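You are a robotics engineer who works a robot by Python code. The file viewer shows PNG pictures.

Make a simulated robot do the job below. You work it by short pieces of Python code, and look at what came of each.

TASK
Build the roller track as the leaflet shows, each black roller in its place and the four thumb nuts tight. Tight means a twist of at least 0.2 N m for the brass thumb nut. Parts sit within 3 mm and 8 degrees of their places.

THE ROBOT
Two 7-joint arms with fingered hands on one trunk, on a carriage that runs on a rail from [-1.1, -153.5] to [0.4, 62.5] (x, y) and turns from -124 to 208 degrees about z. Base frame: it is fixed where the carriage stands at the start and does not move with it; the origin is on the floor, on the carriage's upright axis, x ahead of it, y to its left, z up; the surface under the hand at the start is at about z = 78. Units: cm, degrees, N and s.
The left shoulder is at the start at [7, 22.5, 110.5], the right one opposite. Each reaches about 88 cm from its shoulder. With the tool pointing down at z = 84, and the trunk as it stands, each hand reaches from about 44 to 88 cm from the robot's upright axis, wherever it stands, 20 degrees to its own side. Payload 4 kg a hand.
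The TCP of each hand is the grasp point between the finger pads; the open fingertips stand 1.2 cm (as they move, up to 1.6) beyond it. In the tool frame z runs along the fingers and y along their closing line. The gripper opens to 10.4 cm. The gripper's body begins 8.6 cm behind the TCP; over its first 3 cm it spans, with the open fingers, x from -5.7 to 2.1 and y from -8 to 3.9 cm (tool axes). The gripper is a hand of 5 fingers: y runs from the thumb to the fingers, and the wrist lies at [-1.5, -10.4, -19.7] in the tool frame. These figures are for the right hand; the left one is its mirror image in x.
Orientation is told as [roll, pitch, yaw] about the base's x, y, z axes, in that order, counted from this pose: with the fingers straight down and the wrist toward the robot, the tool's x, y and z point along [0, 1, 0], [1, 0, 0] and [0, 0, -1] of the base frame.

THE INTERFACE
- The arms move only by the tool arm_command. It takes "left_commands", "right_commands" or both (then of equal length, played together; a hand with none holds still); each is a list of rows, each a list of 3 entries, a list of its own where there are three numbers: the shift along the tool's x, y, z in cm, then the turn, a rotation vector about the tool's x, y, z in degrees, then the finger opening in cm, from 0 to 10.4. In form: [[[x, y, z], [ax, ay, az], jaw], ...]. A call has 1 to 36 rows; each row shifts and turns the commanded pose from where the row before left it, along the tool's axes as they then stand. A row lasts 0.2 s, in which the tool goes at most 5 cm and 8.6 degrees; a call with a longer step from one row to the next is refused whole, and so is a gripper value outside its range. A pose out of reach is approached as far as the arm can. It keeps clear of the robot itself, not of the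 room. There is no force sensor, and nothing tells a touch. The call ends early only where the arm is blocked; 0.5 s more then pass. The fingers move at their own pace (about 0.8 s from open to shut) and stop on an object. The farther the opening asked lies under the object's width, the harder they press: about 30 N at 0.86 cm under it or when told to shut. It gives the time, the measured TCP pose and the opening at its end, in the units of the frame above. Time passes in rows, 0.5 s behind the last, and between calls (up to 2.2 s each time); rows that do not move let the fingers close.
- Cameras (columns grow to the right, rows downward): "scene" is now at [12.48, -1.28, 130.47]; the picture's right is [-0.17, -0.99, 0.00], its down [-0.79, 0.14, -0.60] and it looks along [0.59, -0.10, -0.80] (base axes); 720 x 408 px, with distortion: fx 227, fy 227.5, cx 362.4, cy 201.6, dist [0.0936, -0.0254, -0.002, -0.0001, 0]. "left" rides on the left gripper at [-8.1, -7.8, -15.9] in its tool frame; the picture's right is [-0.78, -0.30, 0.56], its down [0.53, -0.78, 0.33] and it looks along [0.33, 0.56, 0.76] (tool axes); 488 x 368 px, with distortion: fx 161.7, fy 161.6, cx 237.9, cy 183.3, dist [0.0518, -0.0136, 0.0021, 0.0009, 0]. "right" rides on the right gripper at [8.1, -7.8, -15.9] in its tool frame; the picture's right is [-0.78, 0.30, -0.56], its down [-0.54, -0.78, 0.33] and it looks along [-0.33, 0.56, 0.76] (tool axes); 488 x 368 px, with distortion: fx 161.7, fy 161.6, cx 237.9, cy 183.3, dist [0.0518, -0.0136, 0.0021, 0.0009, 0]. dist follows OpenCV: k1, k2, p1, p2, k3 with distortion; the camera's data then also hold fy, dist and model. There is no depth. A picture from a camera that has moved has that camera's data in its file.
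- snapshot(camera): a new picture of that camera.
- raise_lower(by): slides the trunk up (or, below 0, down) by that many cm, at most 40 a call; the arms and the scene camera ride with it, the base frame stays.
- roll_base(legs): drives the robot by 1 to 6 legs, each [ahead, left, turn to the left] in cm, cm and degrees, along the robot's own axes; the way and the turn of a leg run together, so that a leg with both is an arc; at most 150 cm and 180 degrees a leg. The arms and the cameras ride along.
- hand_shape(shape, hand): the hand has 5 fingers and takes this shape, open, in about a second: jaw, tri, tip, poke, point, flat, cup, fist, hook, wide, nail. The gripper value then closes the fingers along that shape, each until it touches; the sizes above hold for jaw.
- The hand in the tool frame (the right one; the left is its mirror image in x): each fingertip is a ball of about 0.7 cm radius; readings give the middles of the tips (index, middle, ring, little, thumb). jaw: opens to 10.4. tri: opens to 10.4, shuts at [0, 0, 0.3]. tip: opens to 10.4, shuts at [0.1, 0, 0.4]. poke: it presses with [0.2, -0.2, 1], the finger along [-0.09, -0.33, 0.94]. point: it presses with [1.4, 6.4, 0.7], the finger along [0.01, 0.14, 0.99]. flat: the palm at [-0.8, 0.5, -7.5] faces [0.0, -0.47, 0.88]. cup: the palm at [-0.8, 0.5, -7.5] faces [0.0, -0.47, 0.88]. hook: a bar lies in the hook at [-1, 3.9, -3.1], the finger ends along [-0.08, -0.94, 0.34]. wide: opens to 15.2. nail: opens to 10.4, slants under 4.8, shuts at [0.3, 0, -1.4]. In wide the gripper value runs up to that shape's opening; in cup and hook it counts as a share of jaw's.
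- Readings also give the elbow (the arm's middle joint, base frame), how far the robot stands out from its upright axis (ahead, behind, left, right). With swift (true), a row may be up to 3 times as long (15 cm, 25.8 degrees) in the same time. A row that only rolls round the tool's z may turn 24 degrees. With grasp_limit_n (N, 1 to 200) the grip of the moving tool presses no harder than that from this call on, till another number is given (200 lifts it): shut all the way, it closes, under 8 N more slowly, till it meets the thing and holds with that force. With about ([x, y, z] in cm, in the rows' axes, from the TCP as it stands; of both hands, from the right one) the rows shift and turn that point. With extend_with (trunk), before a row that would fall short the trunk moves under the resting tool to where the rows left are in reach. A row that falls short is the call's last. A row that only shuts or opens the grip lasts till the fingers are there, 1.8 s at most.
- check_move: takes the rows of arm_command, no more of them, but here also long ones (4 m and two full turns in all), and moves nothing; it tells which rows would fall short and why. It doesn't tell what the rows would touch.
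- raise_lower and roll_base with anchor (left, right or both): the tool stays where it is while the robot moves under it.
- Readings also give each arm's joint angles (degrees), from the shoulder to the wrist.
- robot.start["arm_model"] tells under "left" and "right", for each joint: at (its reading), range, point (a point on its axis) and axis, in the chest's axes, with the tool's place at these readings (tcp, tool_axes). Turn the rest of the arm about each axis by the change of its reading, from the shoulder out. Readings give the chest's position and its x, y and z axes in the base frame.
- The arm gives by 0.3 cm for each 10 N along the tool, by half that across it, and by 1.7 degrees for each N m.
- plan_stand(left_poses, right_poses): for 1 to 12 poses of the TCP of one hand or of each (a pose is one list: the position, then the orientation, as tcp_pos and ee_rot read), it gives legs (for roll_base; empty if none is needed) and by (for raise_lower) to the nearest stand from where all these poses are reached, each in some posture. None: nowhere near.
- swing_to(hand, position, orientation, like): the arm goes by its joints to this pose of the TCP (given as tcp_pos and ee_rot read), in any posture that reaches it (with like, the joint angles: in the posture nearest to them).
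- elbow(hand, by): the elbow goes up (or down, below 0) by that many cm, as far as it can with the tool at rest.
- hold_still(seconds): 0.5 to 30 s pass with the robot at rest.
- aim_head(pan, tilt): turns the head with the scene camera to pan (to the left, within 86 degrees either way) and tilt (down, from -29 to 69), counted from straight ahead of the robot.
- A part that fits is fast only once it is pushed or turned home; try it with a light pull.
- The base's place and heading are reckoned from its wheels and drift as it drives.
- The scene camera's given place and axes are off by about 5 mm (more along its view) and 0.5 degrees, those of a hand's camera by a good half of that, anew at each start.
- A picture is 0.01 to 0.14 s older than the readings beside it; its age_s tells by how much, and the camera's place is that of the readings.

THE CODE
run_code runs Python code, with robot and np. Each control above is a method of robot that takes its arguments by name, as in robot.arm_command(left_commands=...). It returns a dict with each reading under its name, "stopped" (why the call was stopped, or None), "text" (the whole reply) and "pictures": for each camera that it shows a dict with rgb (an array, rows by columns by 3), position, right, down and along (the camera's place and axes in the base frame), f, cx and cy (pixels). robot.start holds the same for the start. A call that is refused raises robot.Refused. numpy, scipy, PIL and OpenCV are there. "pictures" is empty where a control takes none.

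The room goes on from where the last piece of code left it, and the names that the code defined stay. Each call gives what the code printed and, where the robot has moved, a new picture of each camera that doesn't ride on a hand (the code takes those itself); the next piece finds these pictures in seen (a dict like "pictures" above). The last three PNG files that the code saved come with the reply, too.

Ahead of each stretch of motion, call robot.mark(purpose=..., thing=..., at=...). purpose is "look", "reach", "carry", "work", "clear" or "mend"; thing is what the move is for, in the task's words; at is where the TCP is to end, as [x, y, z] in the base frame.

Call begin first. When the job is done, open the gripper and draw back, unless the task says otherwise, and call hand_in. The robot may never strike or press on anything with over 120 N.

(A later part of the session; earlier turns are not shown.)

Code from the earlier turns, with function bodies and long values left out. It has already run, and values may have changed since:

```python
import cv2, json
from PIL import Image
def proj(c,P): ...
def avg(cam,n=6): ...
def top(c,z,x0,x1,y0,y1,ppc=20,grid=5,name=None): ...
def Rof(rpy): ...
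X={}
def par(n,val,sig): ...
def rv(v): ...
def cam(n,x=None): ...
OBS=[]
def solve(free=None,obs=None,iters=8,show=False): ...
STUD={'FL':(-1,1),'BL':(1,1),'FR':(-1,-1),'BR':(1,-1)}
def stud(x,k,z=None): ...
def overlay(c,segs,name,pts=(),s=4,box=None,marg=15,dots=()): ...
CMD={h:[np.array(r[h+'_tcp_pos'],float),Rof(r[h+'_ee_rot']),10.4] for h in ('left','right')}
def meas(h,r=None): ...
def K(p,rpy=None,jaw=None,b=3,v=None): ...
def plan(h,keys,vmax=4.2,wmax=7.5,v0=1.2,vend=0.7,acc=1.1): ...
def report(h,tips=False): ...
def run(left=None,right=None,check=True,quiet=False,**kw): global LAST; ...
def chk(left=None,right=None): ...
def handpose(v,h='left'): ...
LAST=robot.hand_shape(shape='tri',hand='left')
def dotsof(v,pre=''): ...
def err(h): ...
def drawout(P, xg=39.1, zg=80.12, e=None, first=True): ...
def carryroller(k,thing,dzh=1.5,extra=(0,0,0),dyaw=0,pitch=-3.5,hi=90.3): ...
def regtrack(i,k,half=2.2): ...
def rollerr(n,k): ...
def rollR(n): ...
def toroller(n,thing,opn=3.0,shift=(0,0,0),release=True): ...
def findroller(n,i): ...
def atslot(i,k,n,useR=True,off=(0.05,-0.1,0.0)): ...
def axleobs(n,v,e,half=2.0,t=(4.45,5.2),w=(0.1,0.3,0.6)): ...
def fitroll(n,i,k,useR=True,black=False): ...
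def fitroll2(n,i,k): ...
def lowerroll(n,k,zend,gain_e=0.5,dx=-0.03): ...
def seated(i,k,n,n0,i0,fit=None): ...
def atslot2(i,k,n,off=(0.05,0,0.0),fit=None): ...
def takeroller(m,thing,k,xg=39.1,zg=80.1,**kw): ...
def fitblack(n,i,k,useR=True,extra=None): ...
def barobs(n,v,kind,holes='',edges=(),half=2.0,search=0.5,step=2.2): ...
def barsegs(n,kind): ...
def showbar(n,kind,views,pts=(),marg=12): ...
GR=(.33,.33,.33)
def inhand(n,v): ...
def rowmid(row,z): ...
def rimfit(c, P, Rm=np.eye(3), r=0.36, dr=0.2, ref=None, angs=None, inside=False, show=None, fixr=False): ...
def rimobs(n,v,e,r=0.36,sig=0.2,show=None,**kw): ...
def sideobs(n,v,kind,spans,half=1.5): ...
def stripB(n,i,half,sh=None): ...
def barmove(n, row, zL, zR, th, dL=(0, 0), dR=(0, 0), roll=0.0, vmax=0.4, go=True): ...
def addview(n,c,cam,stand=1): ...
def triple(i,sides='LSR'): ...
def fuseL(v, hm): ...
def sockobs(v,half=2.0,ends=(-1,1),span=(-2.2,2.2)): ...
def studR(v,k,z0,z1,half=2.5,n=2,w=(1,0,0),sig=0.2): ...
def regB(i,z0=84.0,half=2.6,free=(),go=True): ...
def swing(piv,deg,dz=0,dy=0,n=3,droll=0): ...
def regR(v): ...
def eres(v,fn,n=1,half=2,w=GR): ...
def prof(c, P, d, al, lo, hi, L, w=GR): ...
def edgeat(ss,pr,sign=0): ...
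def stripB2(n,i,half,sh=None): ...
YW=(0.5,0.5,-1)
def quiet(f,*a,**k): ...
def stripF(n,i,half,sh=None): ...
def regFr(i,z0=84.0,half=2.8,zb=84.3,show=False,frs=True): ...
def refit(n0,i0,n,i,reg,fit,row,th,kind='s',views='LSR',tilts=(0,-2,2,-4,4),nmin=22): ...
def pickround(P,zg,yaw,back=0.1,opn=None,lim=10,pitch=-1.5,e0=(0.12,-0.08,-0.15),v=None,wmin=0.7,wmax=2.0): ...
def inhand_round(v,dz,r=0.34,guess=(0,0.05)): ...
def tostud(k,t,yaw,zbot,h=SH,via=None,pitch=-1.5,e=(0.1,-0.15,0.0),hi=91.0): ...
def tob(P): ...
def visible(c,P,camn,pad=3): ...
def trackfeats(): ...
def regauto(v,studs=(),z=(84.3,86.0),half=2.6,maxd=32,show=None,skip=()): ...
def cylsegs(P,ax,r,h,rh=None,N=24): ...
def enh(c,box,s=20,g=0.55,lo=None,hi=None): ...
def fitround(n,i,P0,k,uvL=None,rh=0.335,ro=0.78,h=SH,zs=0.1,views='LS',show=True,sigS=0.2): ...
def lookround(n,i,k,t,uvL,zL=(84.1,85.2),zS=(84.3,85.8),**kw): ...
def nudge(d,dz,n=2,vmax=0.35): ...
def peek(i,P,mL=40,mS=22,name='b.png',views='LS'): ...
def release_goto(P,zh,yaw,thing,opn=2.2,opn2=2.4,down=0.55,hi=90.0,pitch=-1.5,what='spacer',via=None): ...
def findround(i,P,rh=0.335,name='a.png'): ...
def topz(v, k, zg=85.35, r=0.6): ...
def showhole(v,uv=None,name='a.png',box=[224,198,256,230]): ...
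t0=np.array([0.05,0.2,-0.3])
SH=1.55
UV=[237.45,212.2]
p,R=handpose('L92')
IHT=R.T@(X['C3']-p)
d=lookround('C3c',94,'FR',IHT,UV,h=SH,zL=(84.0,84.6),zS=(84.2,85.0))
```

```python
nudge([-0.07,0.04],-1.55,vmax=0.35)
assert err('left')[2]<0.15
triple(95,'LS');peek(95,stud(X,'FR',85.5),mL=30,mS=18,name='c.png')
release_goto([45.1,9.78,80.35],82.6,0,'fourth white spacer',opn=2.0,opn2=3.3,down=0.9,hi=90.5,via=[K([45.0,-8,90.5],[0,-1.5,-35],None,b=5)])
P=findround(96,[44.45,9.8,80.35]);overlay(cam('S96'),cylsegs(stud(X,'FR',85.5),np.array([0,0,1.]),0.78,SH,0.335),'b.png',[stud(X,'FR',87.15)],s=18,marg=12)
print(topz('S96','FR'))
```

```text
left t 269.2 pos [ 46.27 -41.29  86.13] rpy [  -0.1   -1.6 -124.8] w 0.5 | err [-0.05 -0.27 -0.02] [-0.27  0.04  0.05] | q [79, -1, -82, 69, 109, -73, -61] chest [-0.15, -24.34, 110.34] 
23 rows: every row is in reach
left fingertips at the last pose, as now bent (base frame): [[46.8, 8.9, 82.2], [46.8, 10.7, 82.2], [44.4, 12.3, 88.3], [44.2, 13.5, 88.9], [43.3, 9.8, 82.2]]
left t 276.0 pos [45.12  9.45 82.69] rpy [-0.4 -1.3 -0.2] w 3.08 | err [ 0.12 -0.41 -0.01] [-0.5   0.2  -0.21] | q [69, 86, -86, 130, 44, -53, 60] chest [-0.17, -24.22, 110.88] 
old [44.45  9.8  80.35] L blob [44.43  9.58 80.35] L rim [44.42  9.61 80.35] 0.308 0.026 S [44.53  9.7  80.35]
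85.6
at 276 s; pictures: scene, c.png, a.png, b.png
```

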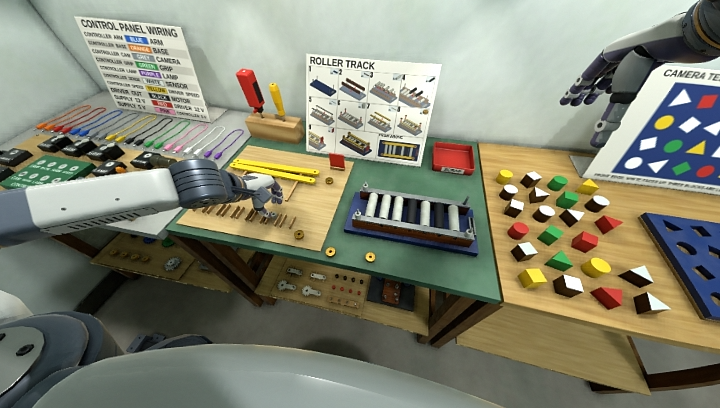

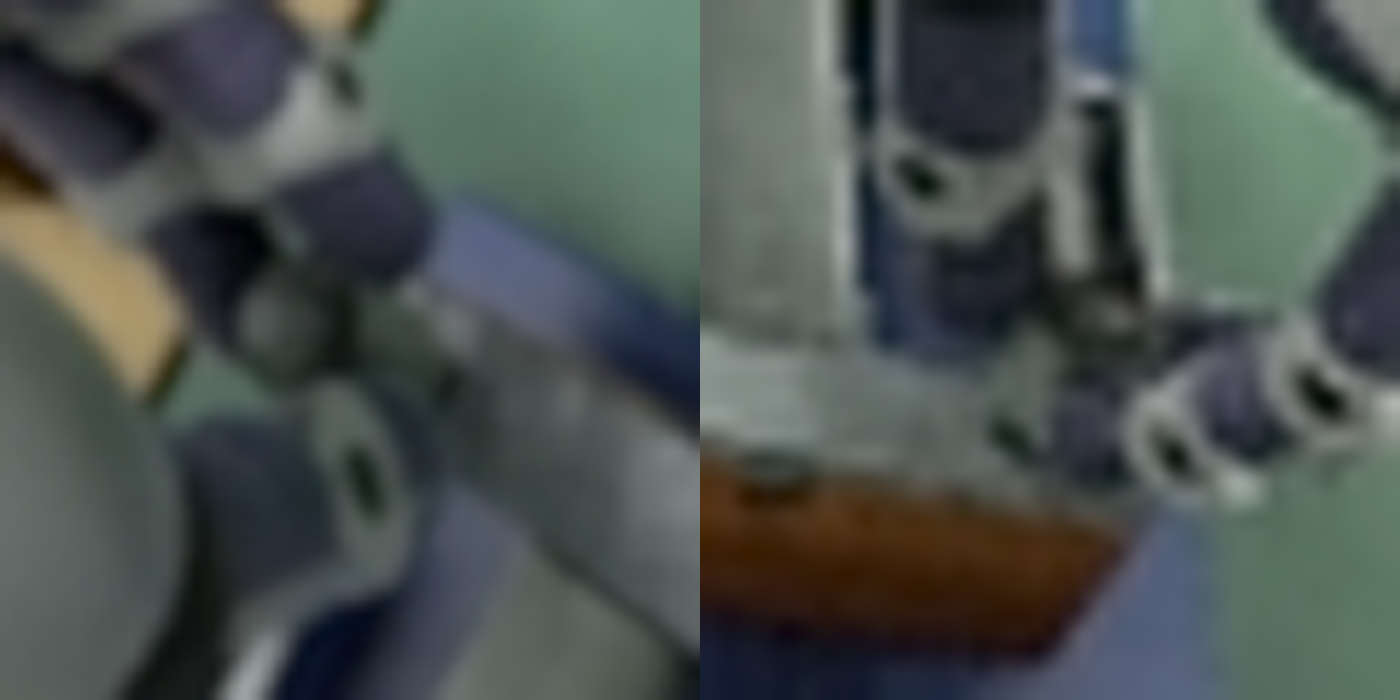

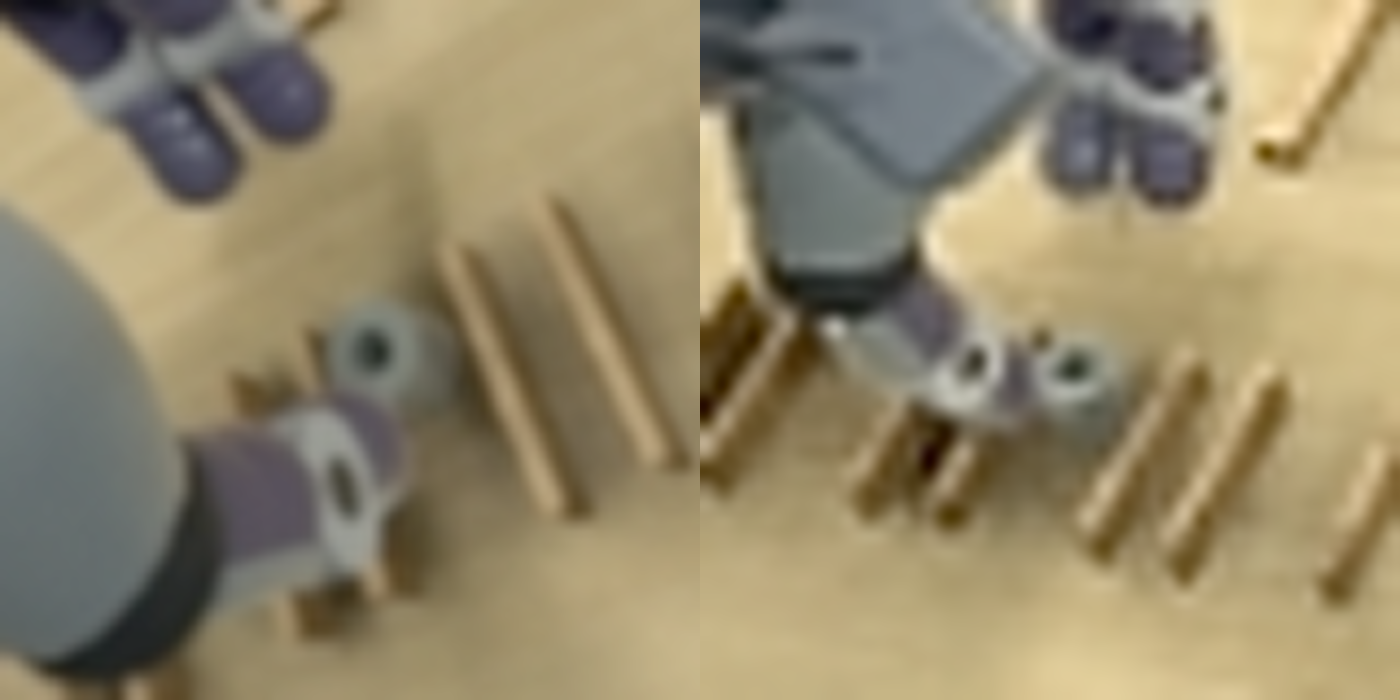

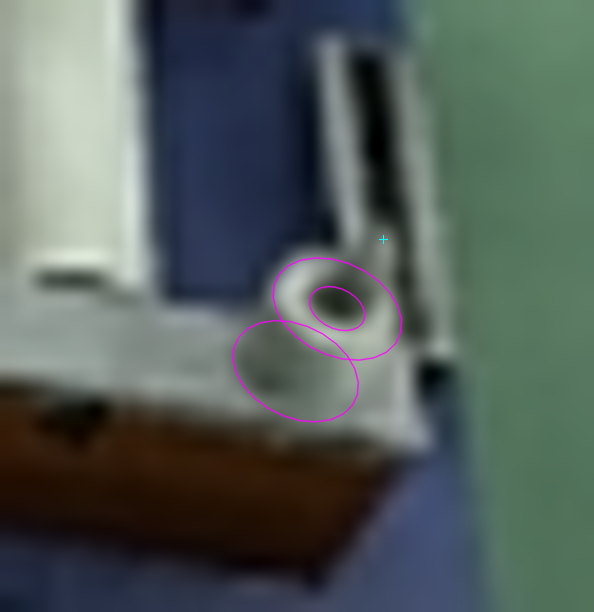

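```python
pickround([45.05,9.64],80.07,0,back=0.0,v='L96',lim=7,e0=(0.12,-0.25,-0.1),wmin=0.35)
triple(97,'LS');showhole('L97',name='a.png');peek(97,meas('left')[0],mL=30,mS=18)
```

```text
e [ 0.04 -0.34 -0.05]
left t 276.9 pos [45.06  9.71 80.01] rpy [ 0.1 -1.3 -0.2] w 3.08 | err [ 0.09 -0.23 -0.14] [-0.15  0.1  -0.35] | q [66, 84, -88, 128, 39, -51, 63] chest [-0.17, -24.22, 110.87] 
left t 278.3 pos [45.06  9.76 80.02] rpy [ 0.2 -1.3 -0.2] w 0.56 | err [ 0.09 -0.18 -0.13] [-0.05  0.1  -0.34] | q [66, 84, -88, 128, 39, -51, 63] chest [-0.17, -24.2, 110.87] 
  tips [[-0.95, 0.71, 0.36], [0.73, 1.04, 0.5], [2.48, -0.69, -5.47], [3.57, -0.79, -6.25], [0.02, -1.27, 0.36]]
at 278 s; pictures: scene, a.png, b.png
```

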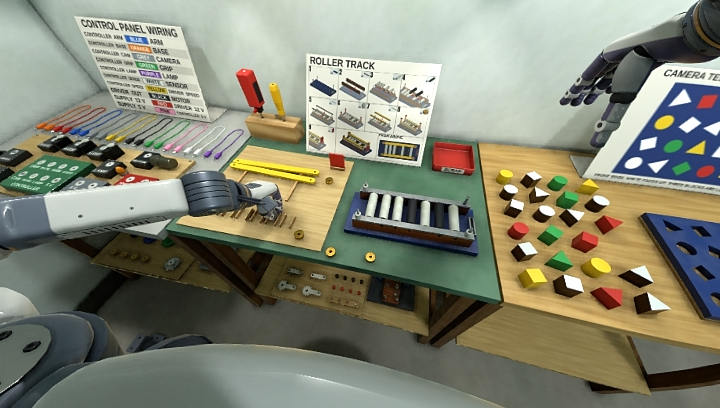

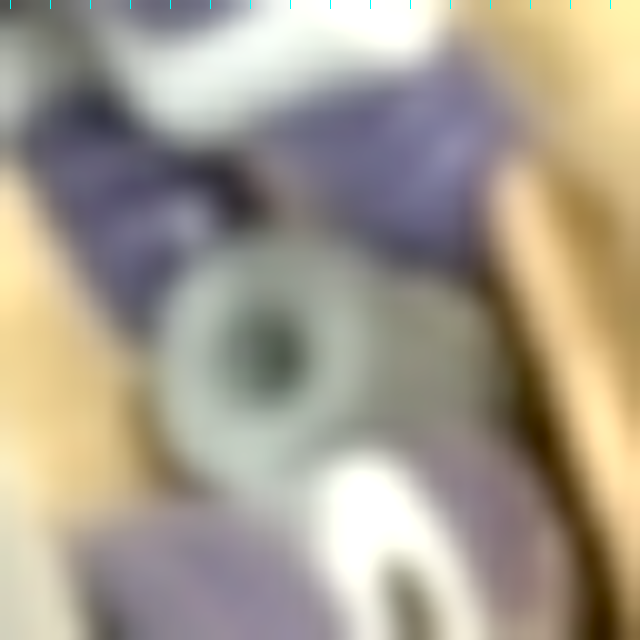

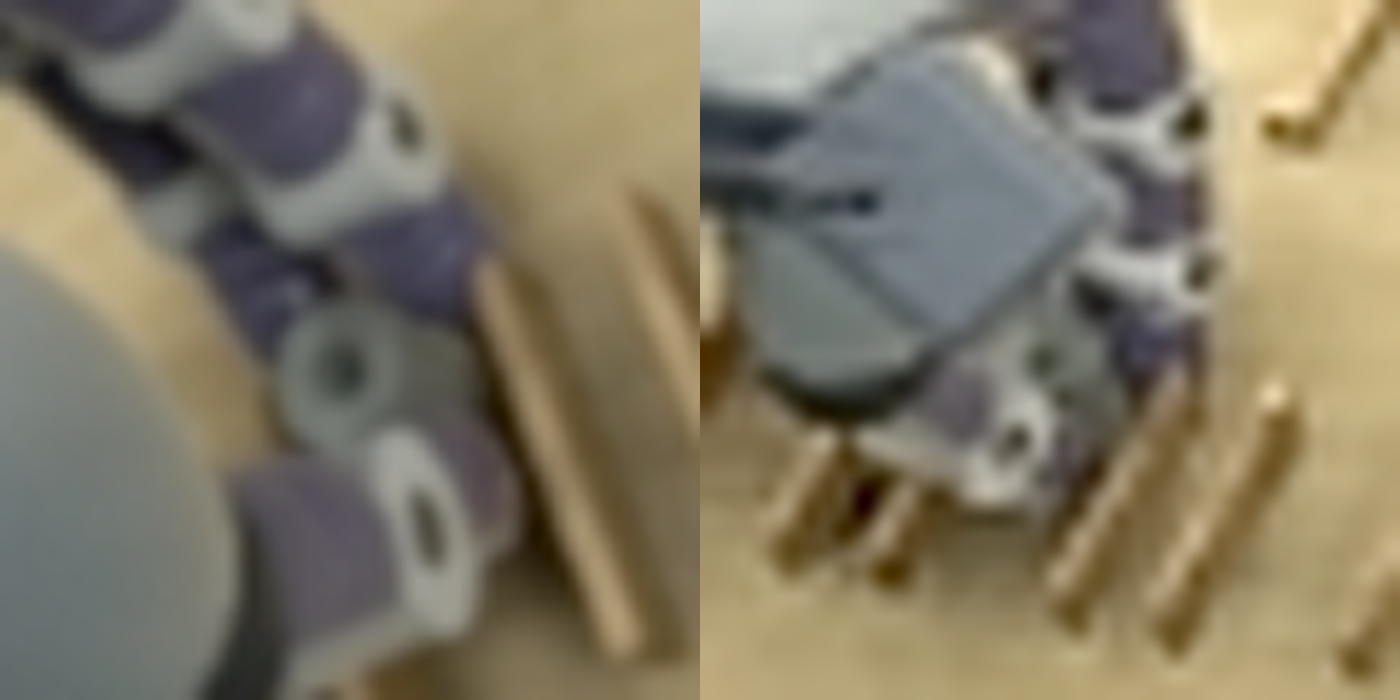

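```python
robot.mark(purpose='carry',thing='fourth white spacer onto the back right stud',at=[56.2,-41.2,85.2])
t0=np.array([0.05,0.05,-0.35]);k='BR'
Rg=Rof([0,-1.5,-115]);ph=stud(X,k,87.9+SH)-Rg@t0-np.array([0.1,-0.12,-0.05]);Rg=rv([0.25,0.1,0.15])@Rg
p0=CMD['left'][0].copy()
ps=plan('left',[K(p0+[0.25,0,1.6],b=0.4,v=1.0),K([p0[0]+1,p0[1]-1.5,91],[0,-1.5,-10],b=3),K([ph[0],ph[1],91.2],Rg,b=1.5),K(ph)],vmax=3.8,v0=0.5,acc=0.8,vend=0.4)
assert 'every row is in reach' in chk(ps);run(ps);report('left',True)
triple(98);regauto('L98',['BR'],(84.1,85.2));regauto('S98',['BR'],(84.3,85.6))
p,R=handpose('L98');d=fitround('C4',98,p+R@t0,'BR',h=SH);showhole('L98',proj(cam('L98'),X['C4']))
```

```text
22 rows: every row is in reach
left fingertips at the last pose, as now bent (base frame): [[54.8, -41.5, 88.8], [56.2, -42.5, 88.7], [58.6, -41.4, 94.6], [59.6, -41.8, 95.3], [56.5, -40.0, 88.8]]
left t 283.2 pos [ 55.88 -41.05  89.18] rpy [   0.    -1.7 -115.1] w 0.62 | err [-0.15 -0.04  0.03] [-0.43 -0.02 -0.25] | q [84, -8, -83, 43, 116, -76, -69] chest [-0.04, -24.15, 111.14] 
left t 283.2 pos [ 55.88 -41.05  89.18] rpy [   0.    -1.7 -115.1] w 0.62 | err [-0.15 -0.04  0.03] [-0.43 -0.02 -0.25] | q [84, -8, -83, 43, 116, -76, -69] chest [-0.04, -24.15, 111.14] 
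  tips [[-0.82, 0.65, 0.3], [0.83, 1.1, 0.47], [2.49, -0.38, -6.44], [3.76, -0.57, -7.01], [-0.01, -1.19, 0.33]]
L98 reg n 34 med 0.64 [ 0.01 -0.05 -0.09 -0.06 -0.08  0.01] [('B_BR', [0.07, -0.06])]
S98 reg n 2 med 0.29 [ 0.    0.    0.    0.01 -0.    0.01] [('B_BR', [-0.04, 0.05])]
BR mouth - stud [ 0.17 -0.01  0.88] sd [0.04 0.05 0.07] [array([-0.05, -0.08]), array([-0.18, -0.05])] in hand [ 0.37 -0.02 -0.27] exec err [-0.06 -0.06  0.01]
[235.59 215.8 ]
at 283 s; pictures: scene, b.png, a.png
```

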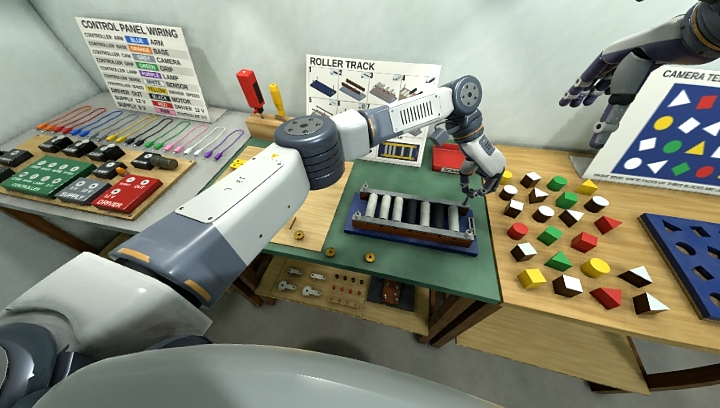

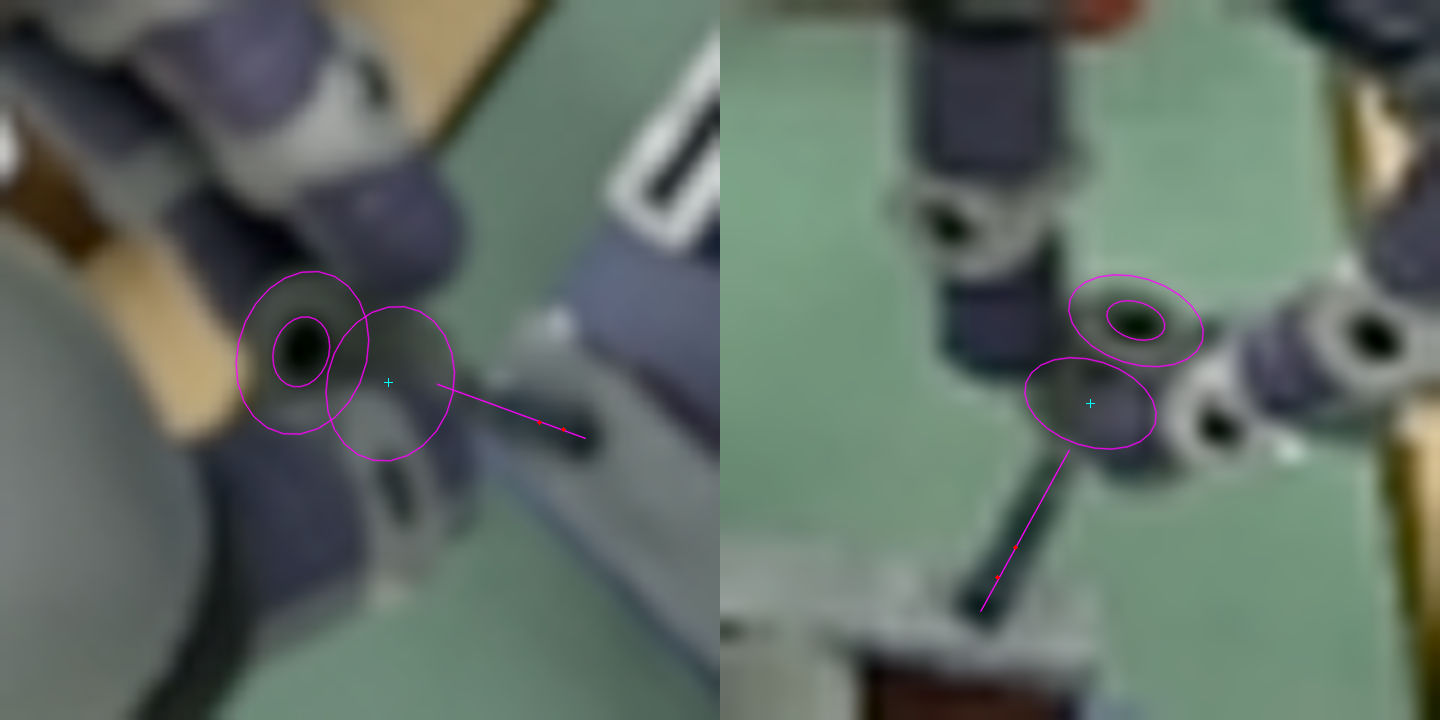

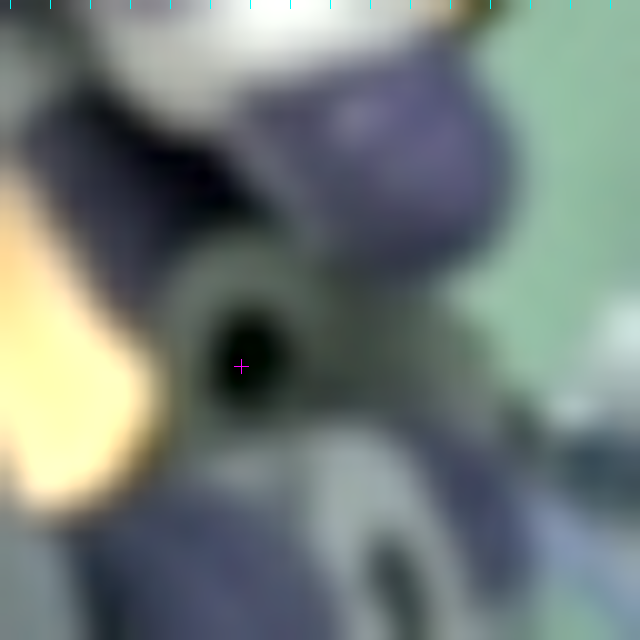

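```python
UV=[235.9,215.4]
p,R=handpose('L98');d=fitround('C4',98,p+R@t0,'BR',UV,h=SH,show=False)
cl=dict(cam('L98'));cl['rgb']=avg('left',12)['rgb'];cs=dict(cam('S98'));cs['rgb']=avg('scene',12)['rgb']
def cylview(cs_,P,ax,ro,h,name='a.png',rh=0.335,mm=(16,10)):
    rowsx=[]
    for c,m in zip(cs_,mm):
        uv=proj(c,P-ax*h/2);box=[int(uv[0])-m,int(uv[1])-m,int(uv[0])+m,int(uv[1])+m];s=int(240/m)
        a=c['rgb'].astype(np.float32);gch=a[...,1]-(a[...,0]+a[...,2])/2;gch=np.clip(gch/(a.mean(2)+20)*600+60,0,255)
        c1=dict(c);sub=a[box[1]:box[3],box[0]:box[2]];c1['rgb']=(255*np.clip(a/np.percentile(sub,90),0,1)**0.8).astype(np.uint8);c2=dict(c);c2['rgb']=np.dstack([gch]*3).astype(np.uint8)
        raw=cv2.resize(c1['rgb'][box[1]:box[3],box[0]:box[2]],None,fx=s,fy=s,interpolation=cv2.INTER_CUBIC)
        rowsx.append(np.hstack([cv2.resize(z,(480,480)) for z in (raw,overlay(c1,cylsegs(P,ax,ro,h,rh),None,[],s=s,box=box),overlay(c2,cylsegs(P,ax,ro,h,rh),None,[],s=s,box=box))]))
    Image.fromarray(np.vstack(rowsx)).save(name)
cylview([cl,cs],X['C4'],np.array([0,0,1.]),0.78,SH)
p,R=handpose('L93');cylview([cam('L93'),cam('S93')],X['C3b'],np.array([0,0,1.]),0.78,SH,'b.png')
```

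```text
blob [235.77 215.88] used [235.9 215.4]
BR mouth - stud [0.1  0.   0.91] sd [0.04 0.05 0.07] [array([-0.05, -0.06]), array([-0.14, -0.02])] in hand [ 0.3  -0.01 -0.3 ] exec err [-0.06 -0.06  0.01]
at 283 s; pictures: a.png, b.png
```

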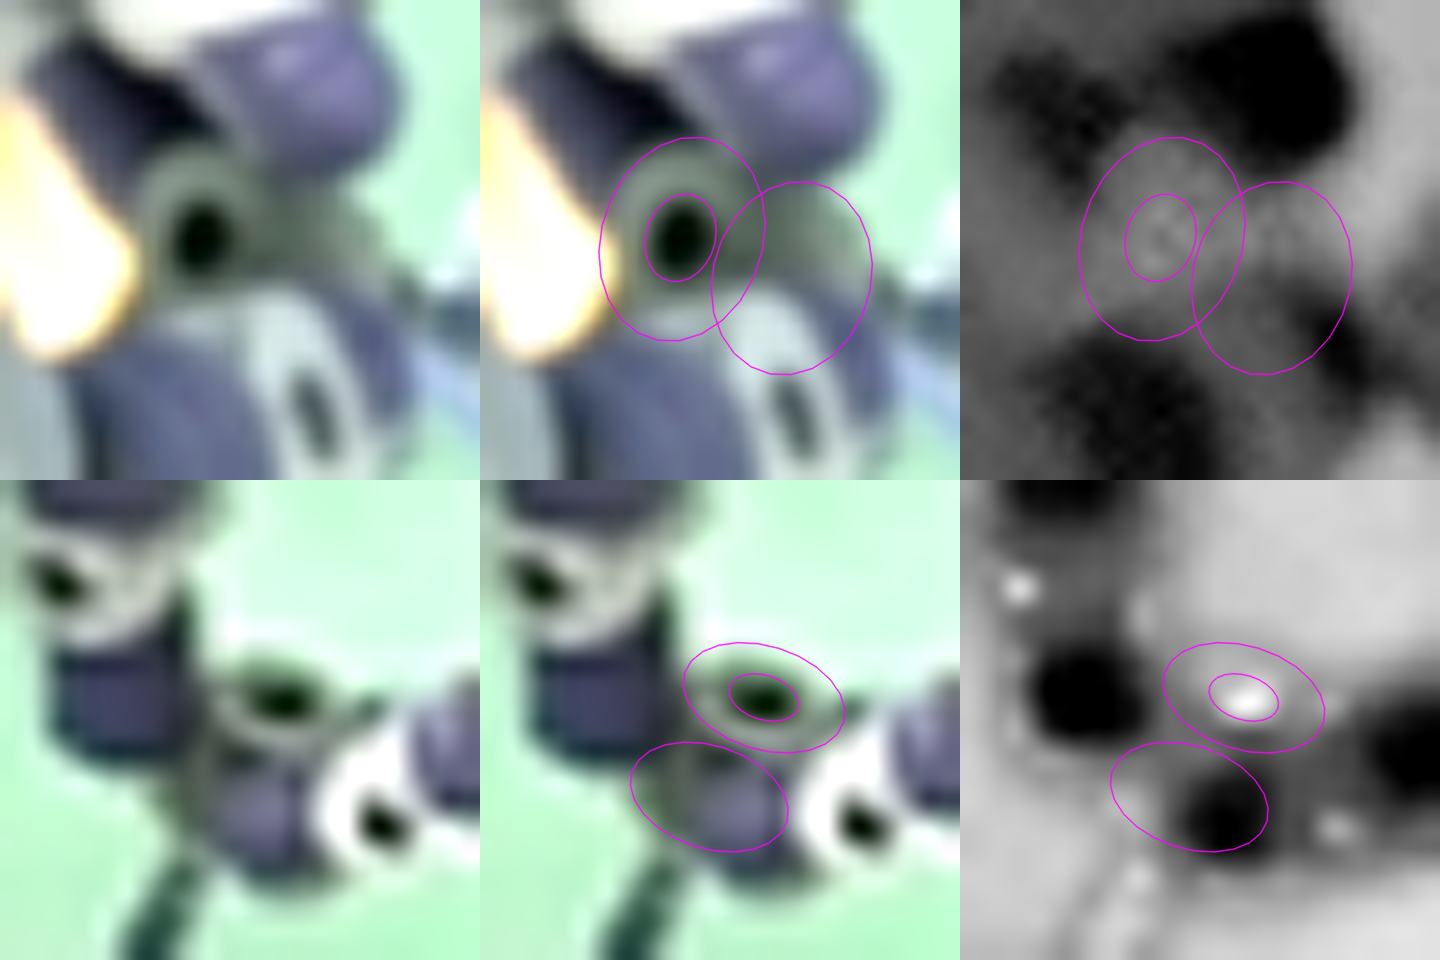

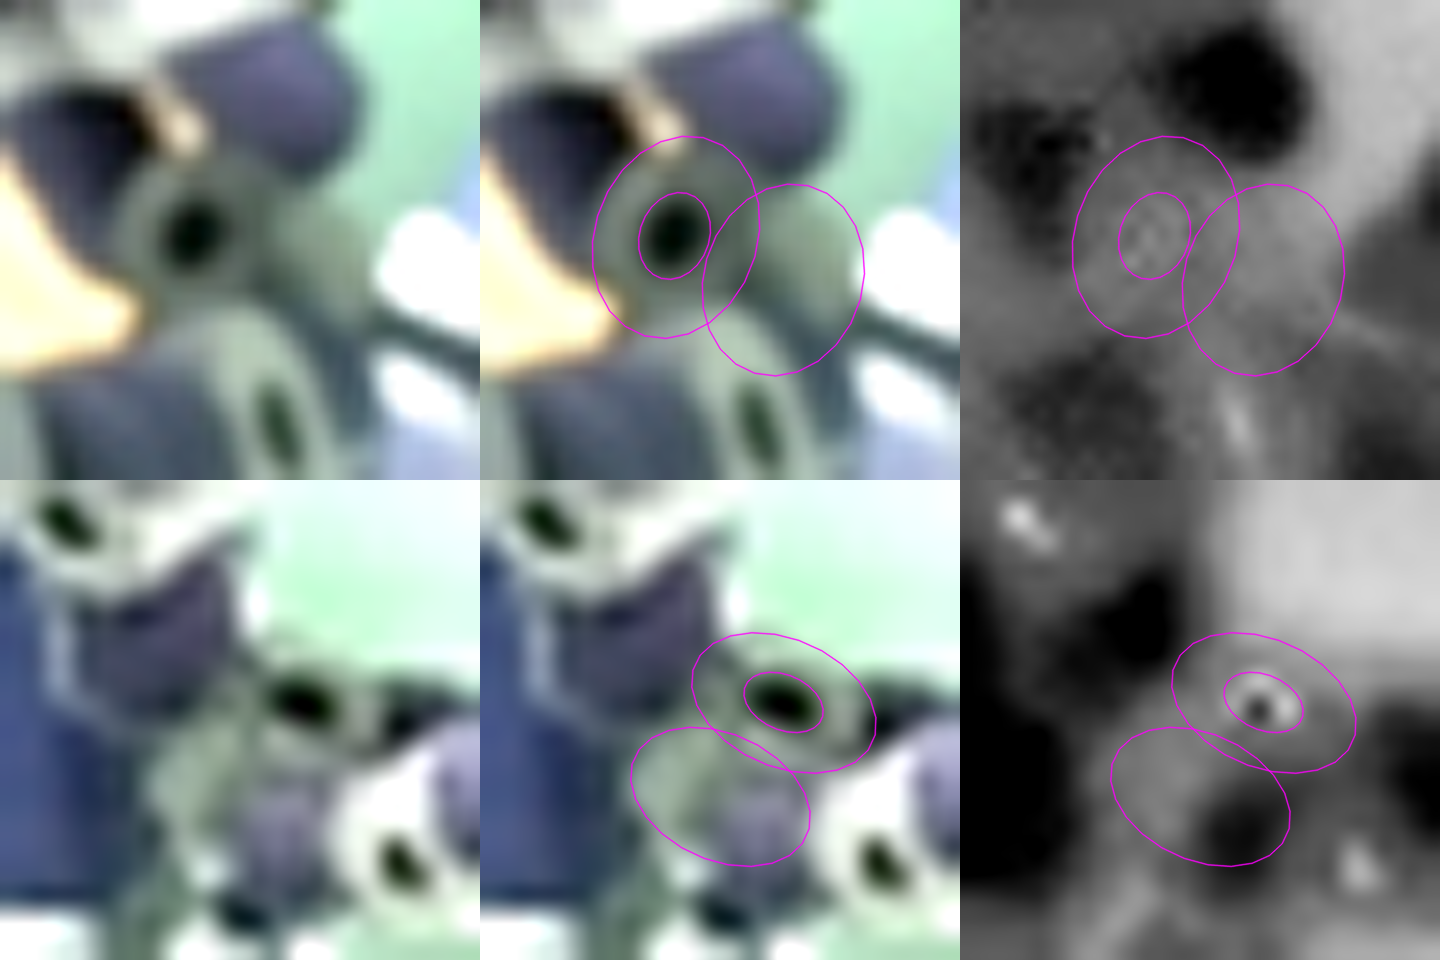

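```python
p,R=handpose('L98');IHT=R.T@(X['C4']-p)
nudge([-0.17,0.02],0.42-d[2])
d=lookround('C4b',99,'BR',IHT,UV,h=SH,zS=(84.3,85.6))
```

```text
left t 284.1 pos [ 55.72 -41.07  88.7 ] rpy [   0.    -1.7 -115. ] w 0.63 | err [-0.14 -0.08  0.04] [-0.43 -0.02 -0.15] | q [84, -8, -83, 44, 116, -75, -69] chest [-0.03, -24.15, 111.14] 
L99 reg n 34 med 0.7 [-0.03 -0.07 -0.1  -0.03 -0.11 -0.04] [('B_BR', [-0.07, -0.1])]
S99 reg n 2 med 0.03 [ 0.    0.   -0.    0.01 -0.    0.01] [('B_BR', [0.01, -0.0])]
blob [235.77 215.57] used [235.9 215.4]
BR mouth - stud [-0.05 -0.05  0.38] sd [0.04 0.05 0.07] [array([-0.03, -0.02]), array([-0.07,  0.02])] in hand [ 0.3   0.03 -0.28] exec err [-0.01 -0.1  -0.02]
at 284 s; pictures: scene, b.png
```

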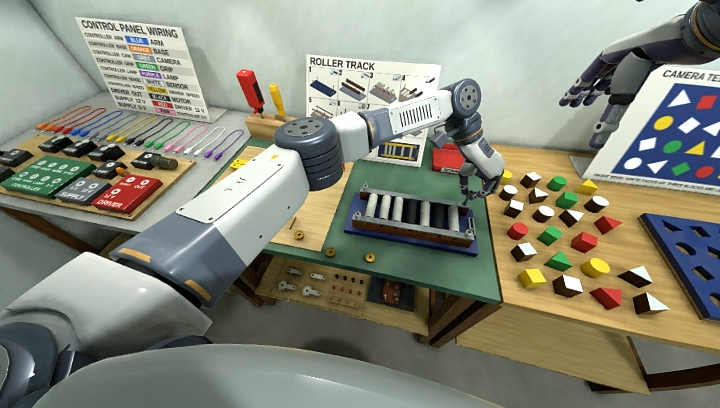

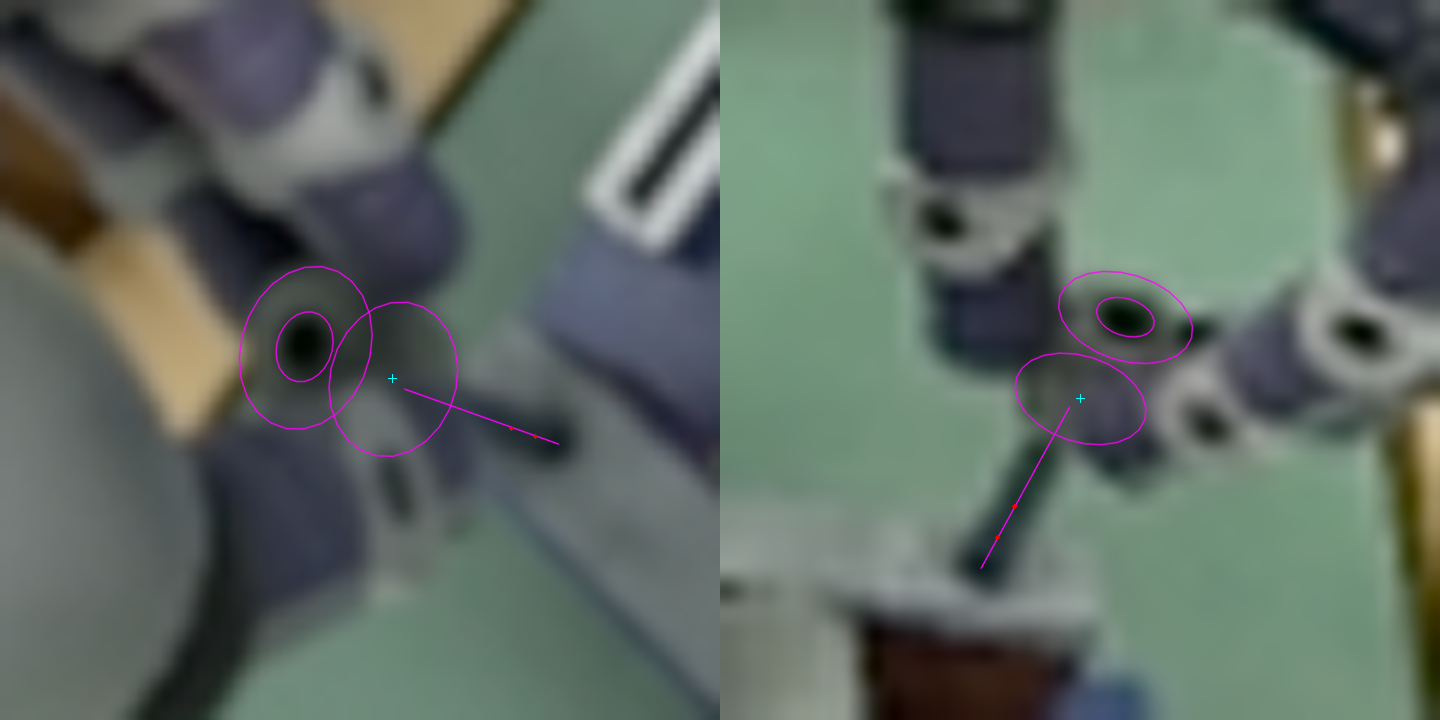

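```python
nudge([0.02,0.05],-1.05,vmax=0.25)
assert err('left')[2]<0.2
nudge([0,0],-1.5,vmax=0.4)
triple(100,'LS');peek(100,stud(X,'BR',85.5),mL=30,mS=18)
top(cam('S100'),80.13,52,72,0,36,ppc=35,grid=0,name='a.png');top(cam('S96'),80.13,52,72,0,36,ppc=35,grid=2,name='c.png');
```

```text
left t 285.8 pos [ 55.82 -41.09  87.52] rpy [   0.    -1.7 -115. ] w 0.63 | err [-0.06 -0.15 -0.09] [-0.43 -0.02 -0.15] | q [83, -8, -83, 43, 115, -74, -69] chest [-0.03, -24.14, 111.14] 
left t 287.3 pos [ 55.93 -41.07  86.22] rpy [   0.    -1.7 -115. ] w 0.63 | err [ 0.05 -0.13  0.11] [-0.43 -0.02 -0.15] | q [81, -8, -83, 43, 114, -74, -70] chest [-0.04, -24.14, 111.14]
at 287 s; pictures: scene, b.png, a.png, c.png
```

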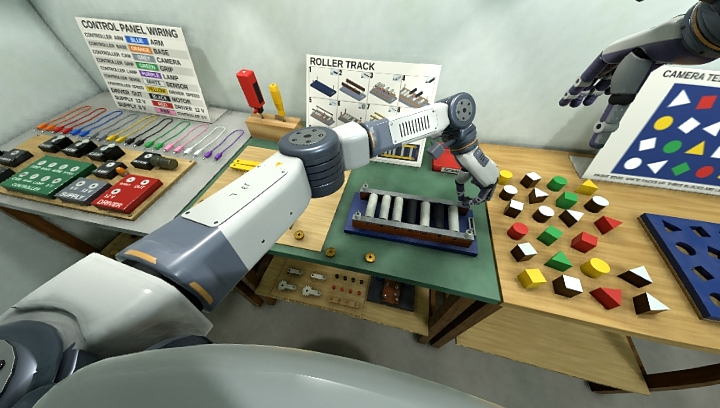

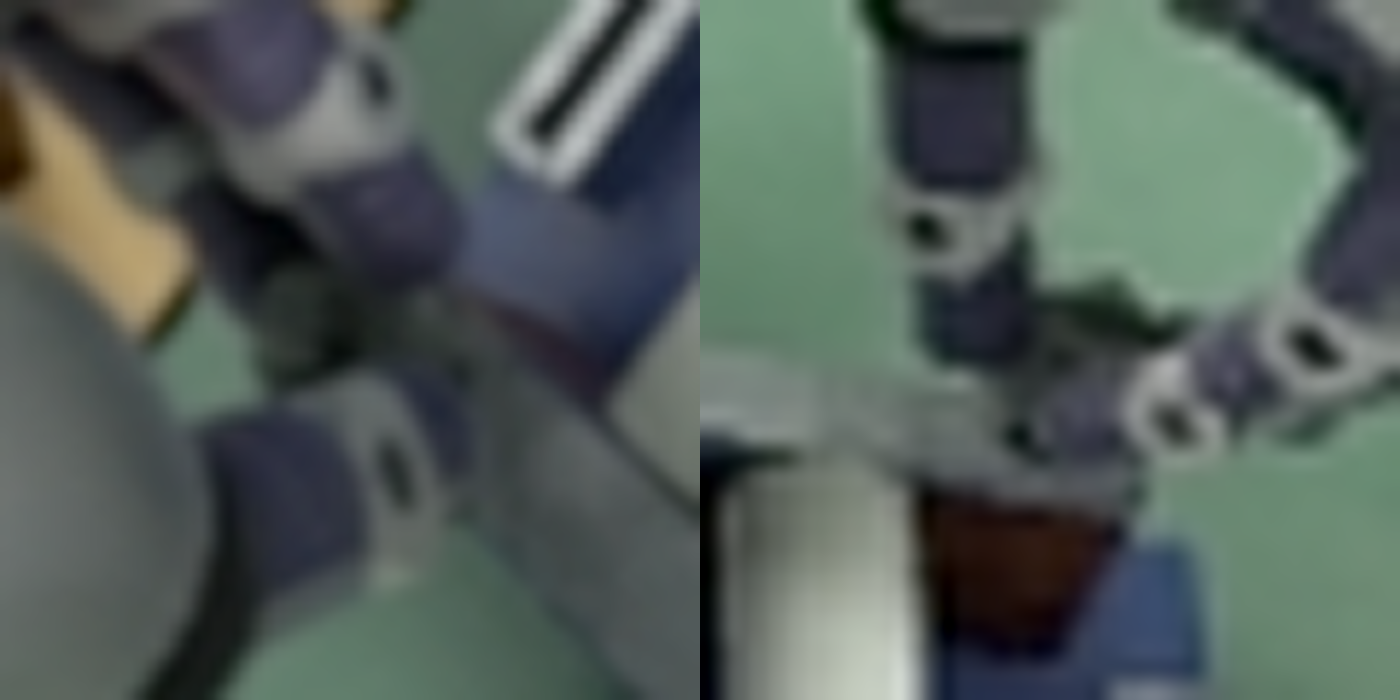

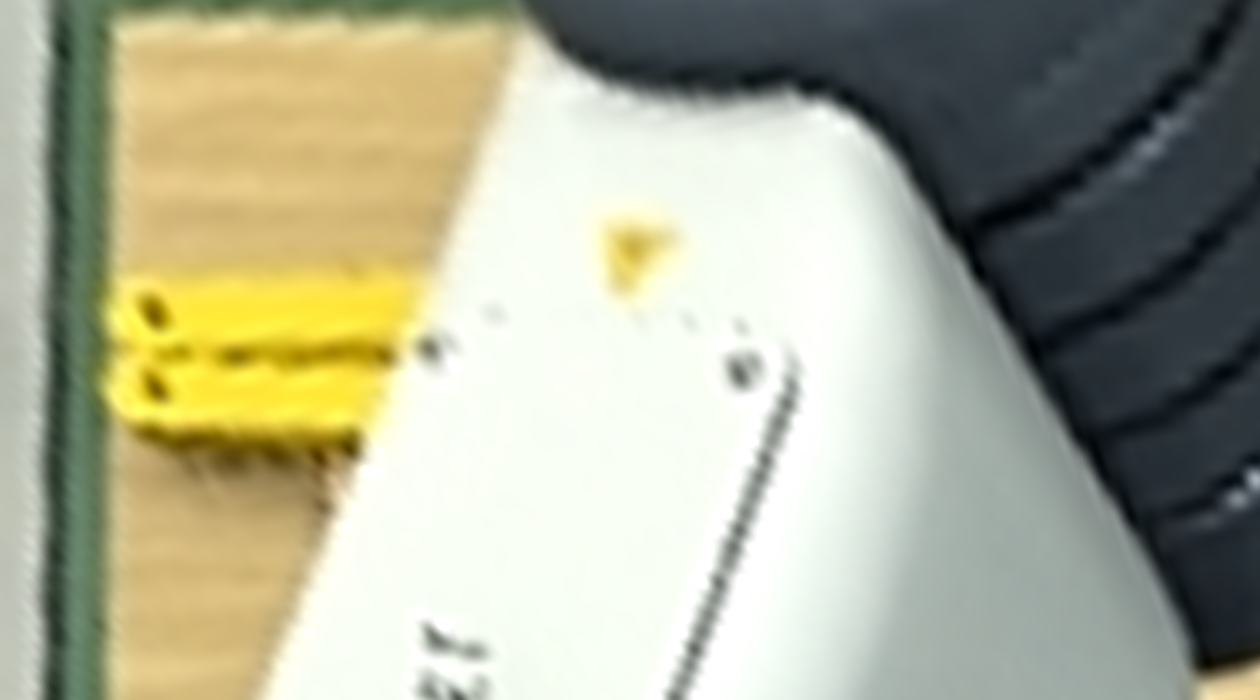

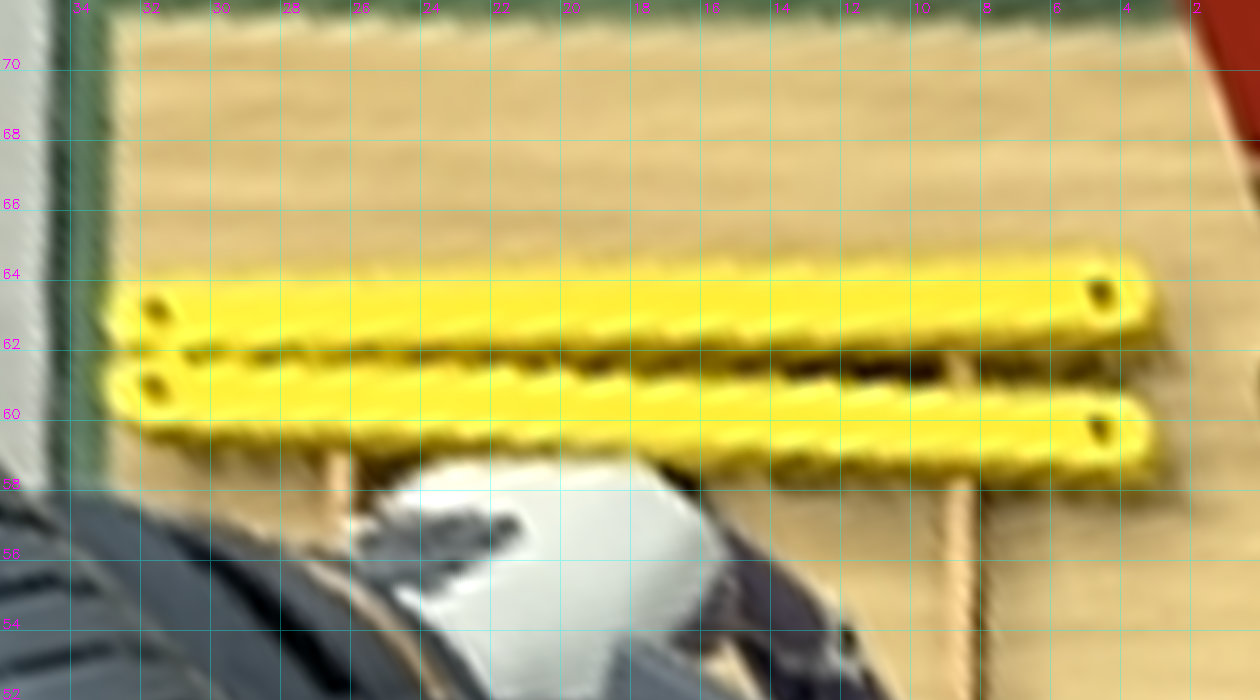

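```python
release_goto([59.66,18.1,80.2],82.6,-2.4,'first yellow guide',opn=2.0,opn2=3.0,down=0.85,hi=90.5,via=[K([57.5,-5,90.5],[0,-1.5,-45],None,b=5)])
triple(101)
par('G1',[60.38,18.1,80.12,0,0,-2.44],[1,1,0.04,0.1,0.1,2]);par('G2',[63.38,18.08,80.12,0,0,1.15],[1,1,0.04,0.1,0.1,2])
OBS[:]=[o for o in OBS if o[5][:3] not in('G1_','G2_')]
for half in (2.5,1.5):
    barobs('G1','L101','g','R',[(1,0,-13,-10.5,YW),(1,0,-7.5,-2,GR),(-1,0,-13,-10.5,GR),(-1,0,-7.5,-1,GR)],half)
    barobs('G1','S101','g','R',[],min(half,1.5))
    barobs('G2','L101','g','R',[(1,0,-13,-10.5,YW),(1,0,-7.5,-1,YW),(-1,0,-13,-10.5,GR),(-1,0,-7.5,-3,GR)],half)
    barobs('G2','S101','g','R',[(1,0,-13,-10.5,YW),(1,0,-7.5,-1,YW)],min(half,1.5))
    for n in ('G1','G2'): barobs(n,'S96','g','LR',[],1.5)
    solve(free=['G1','G2'],obs=[o for o in OBS if o[5][:3] in('G1_','G2_')],show=True)
overlay(cam('L101'),barsegs('G1','g')+barsegs('G2','g'),'a.png',[],None,dots=dotsof('L101','G'));print(handpose('L101')[0]-CMD['left'][0],LAST['left_fingertips'])
overlay(cam('S101'),sum([cylsegs(stud(X,k,85.5),np.array([0,0,1.]),0.78,SH) for k in STUD],[]),'b.png',[],None);print([topz('S101',k) for k in STUD])
```

```text
21 rows: every row is in reach
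left fingertips at the last pose, as now bent (base frame): [[61.4, 17.1, 82.2], [61.5, 18.7, 82.2], [59.1, 20.6, 88.4], [59.0, 21.7, 88.9], [57.9, 18.1, 82.2]]
left t 293.7 pos [59.55 17.9  82.48] rpy [-0.2 -1.6 -2.9] w 3.01 | err [-0.01 -0.28 -0.22] [-0.3  -0.09 -0.51] | q [84, 72, -98, 94, 69, -41, 29] chest [-0.09, -24.25, 110.81] 
rms 0.66 n 31
G1 [60.22 18.09 80.12  0.02  0.   -2.53] [0.04 0.03 0.03 0.1  0.1  0.19]
G2 [63.23 18.04 80.11  0.    0.    1.13] [0.05 0.03 0.03 0.1  0.1  0.24]
rms 0.7 n 31
G1 [60.22 18.1  80.12  0.01  0.   -2.59] [0.04 0.03 0.03 0.1  0.1  0.19]
G2 [63.24 18.06 80.11  0.    0.    1.11] [0.05 0.03 0.03 0.1  0.1  0.24]
[ 0.01 -0.22 -0.17] [[-0.88, 2.18, 0.33], [0.87, 2.19, 0.26], [2.59, -0.76, -5.52], [3.61, -0.76, -6.1], [-0.01, -2.27, 0.28]]
[np.float64(85.6), np.float64(85.7), np.float64(85.6), np.float64(85.65)]
at 294 s; pictures: scene, a.png, b.png
```

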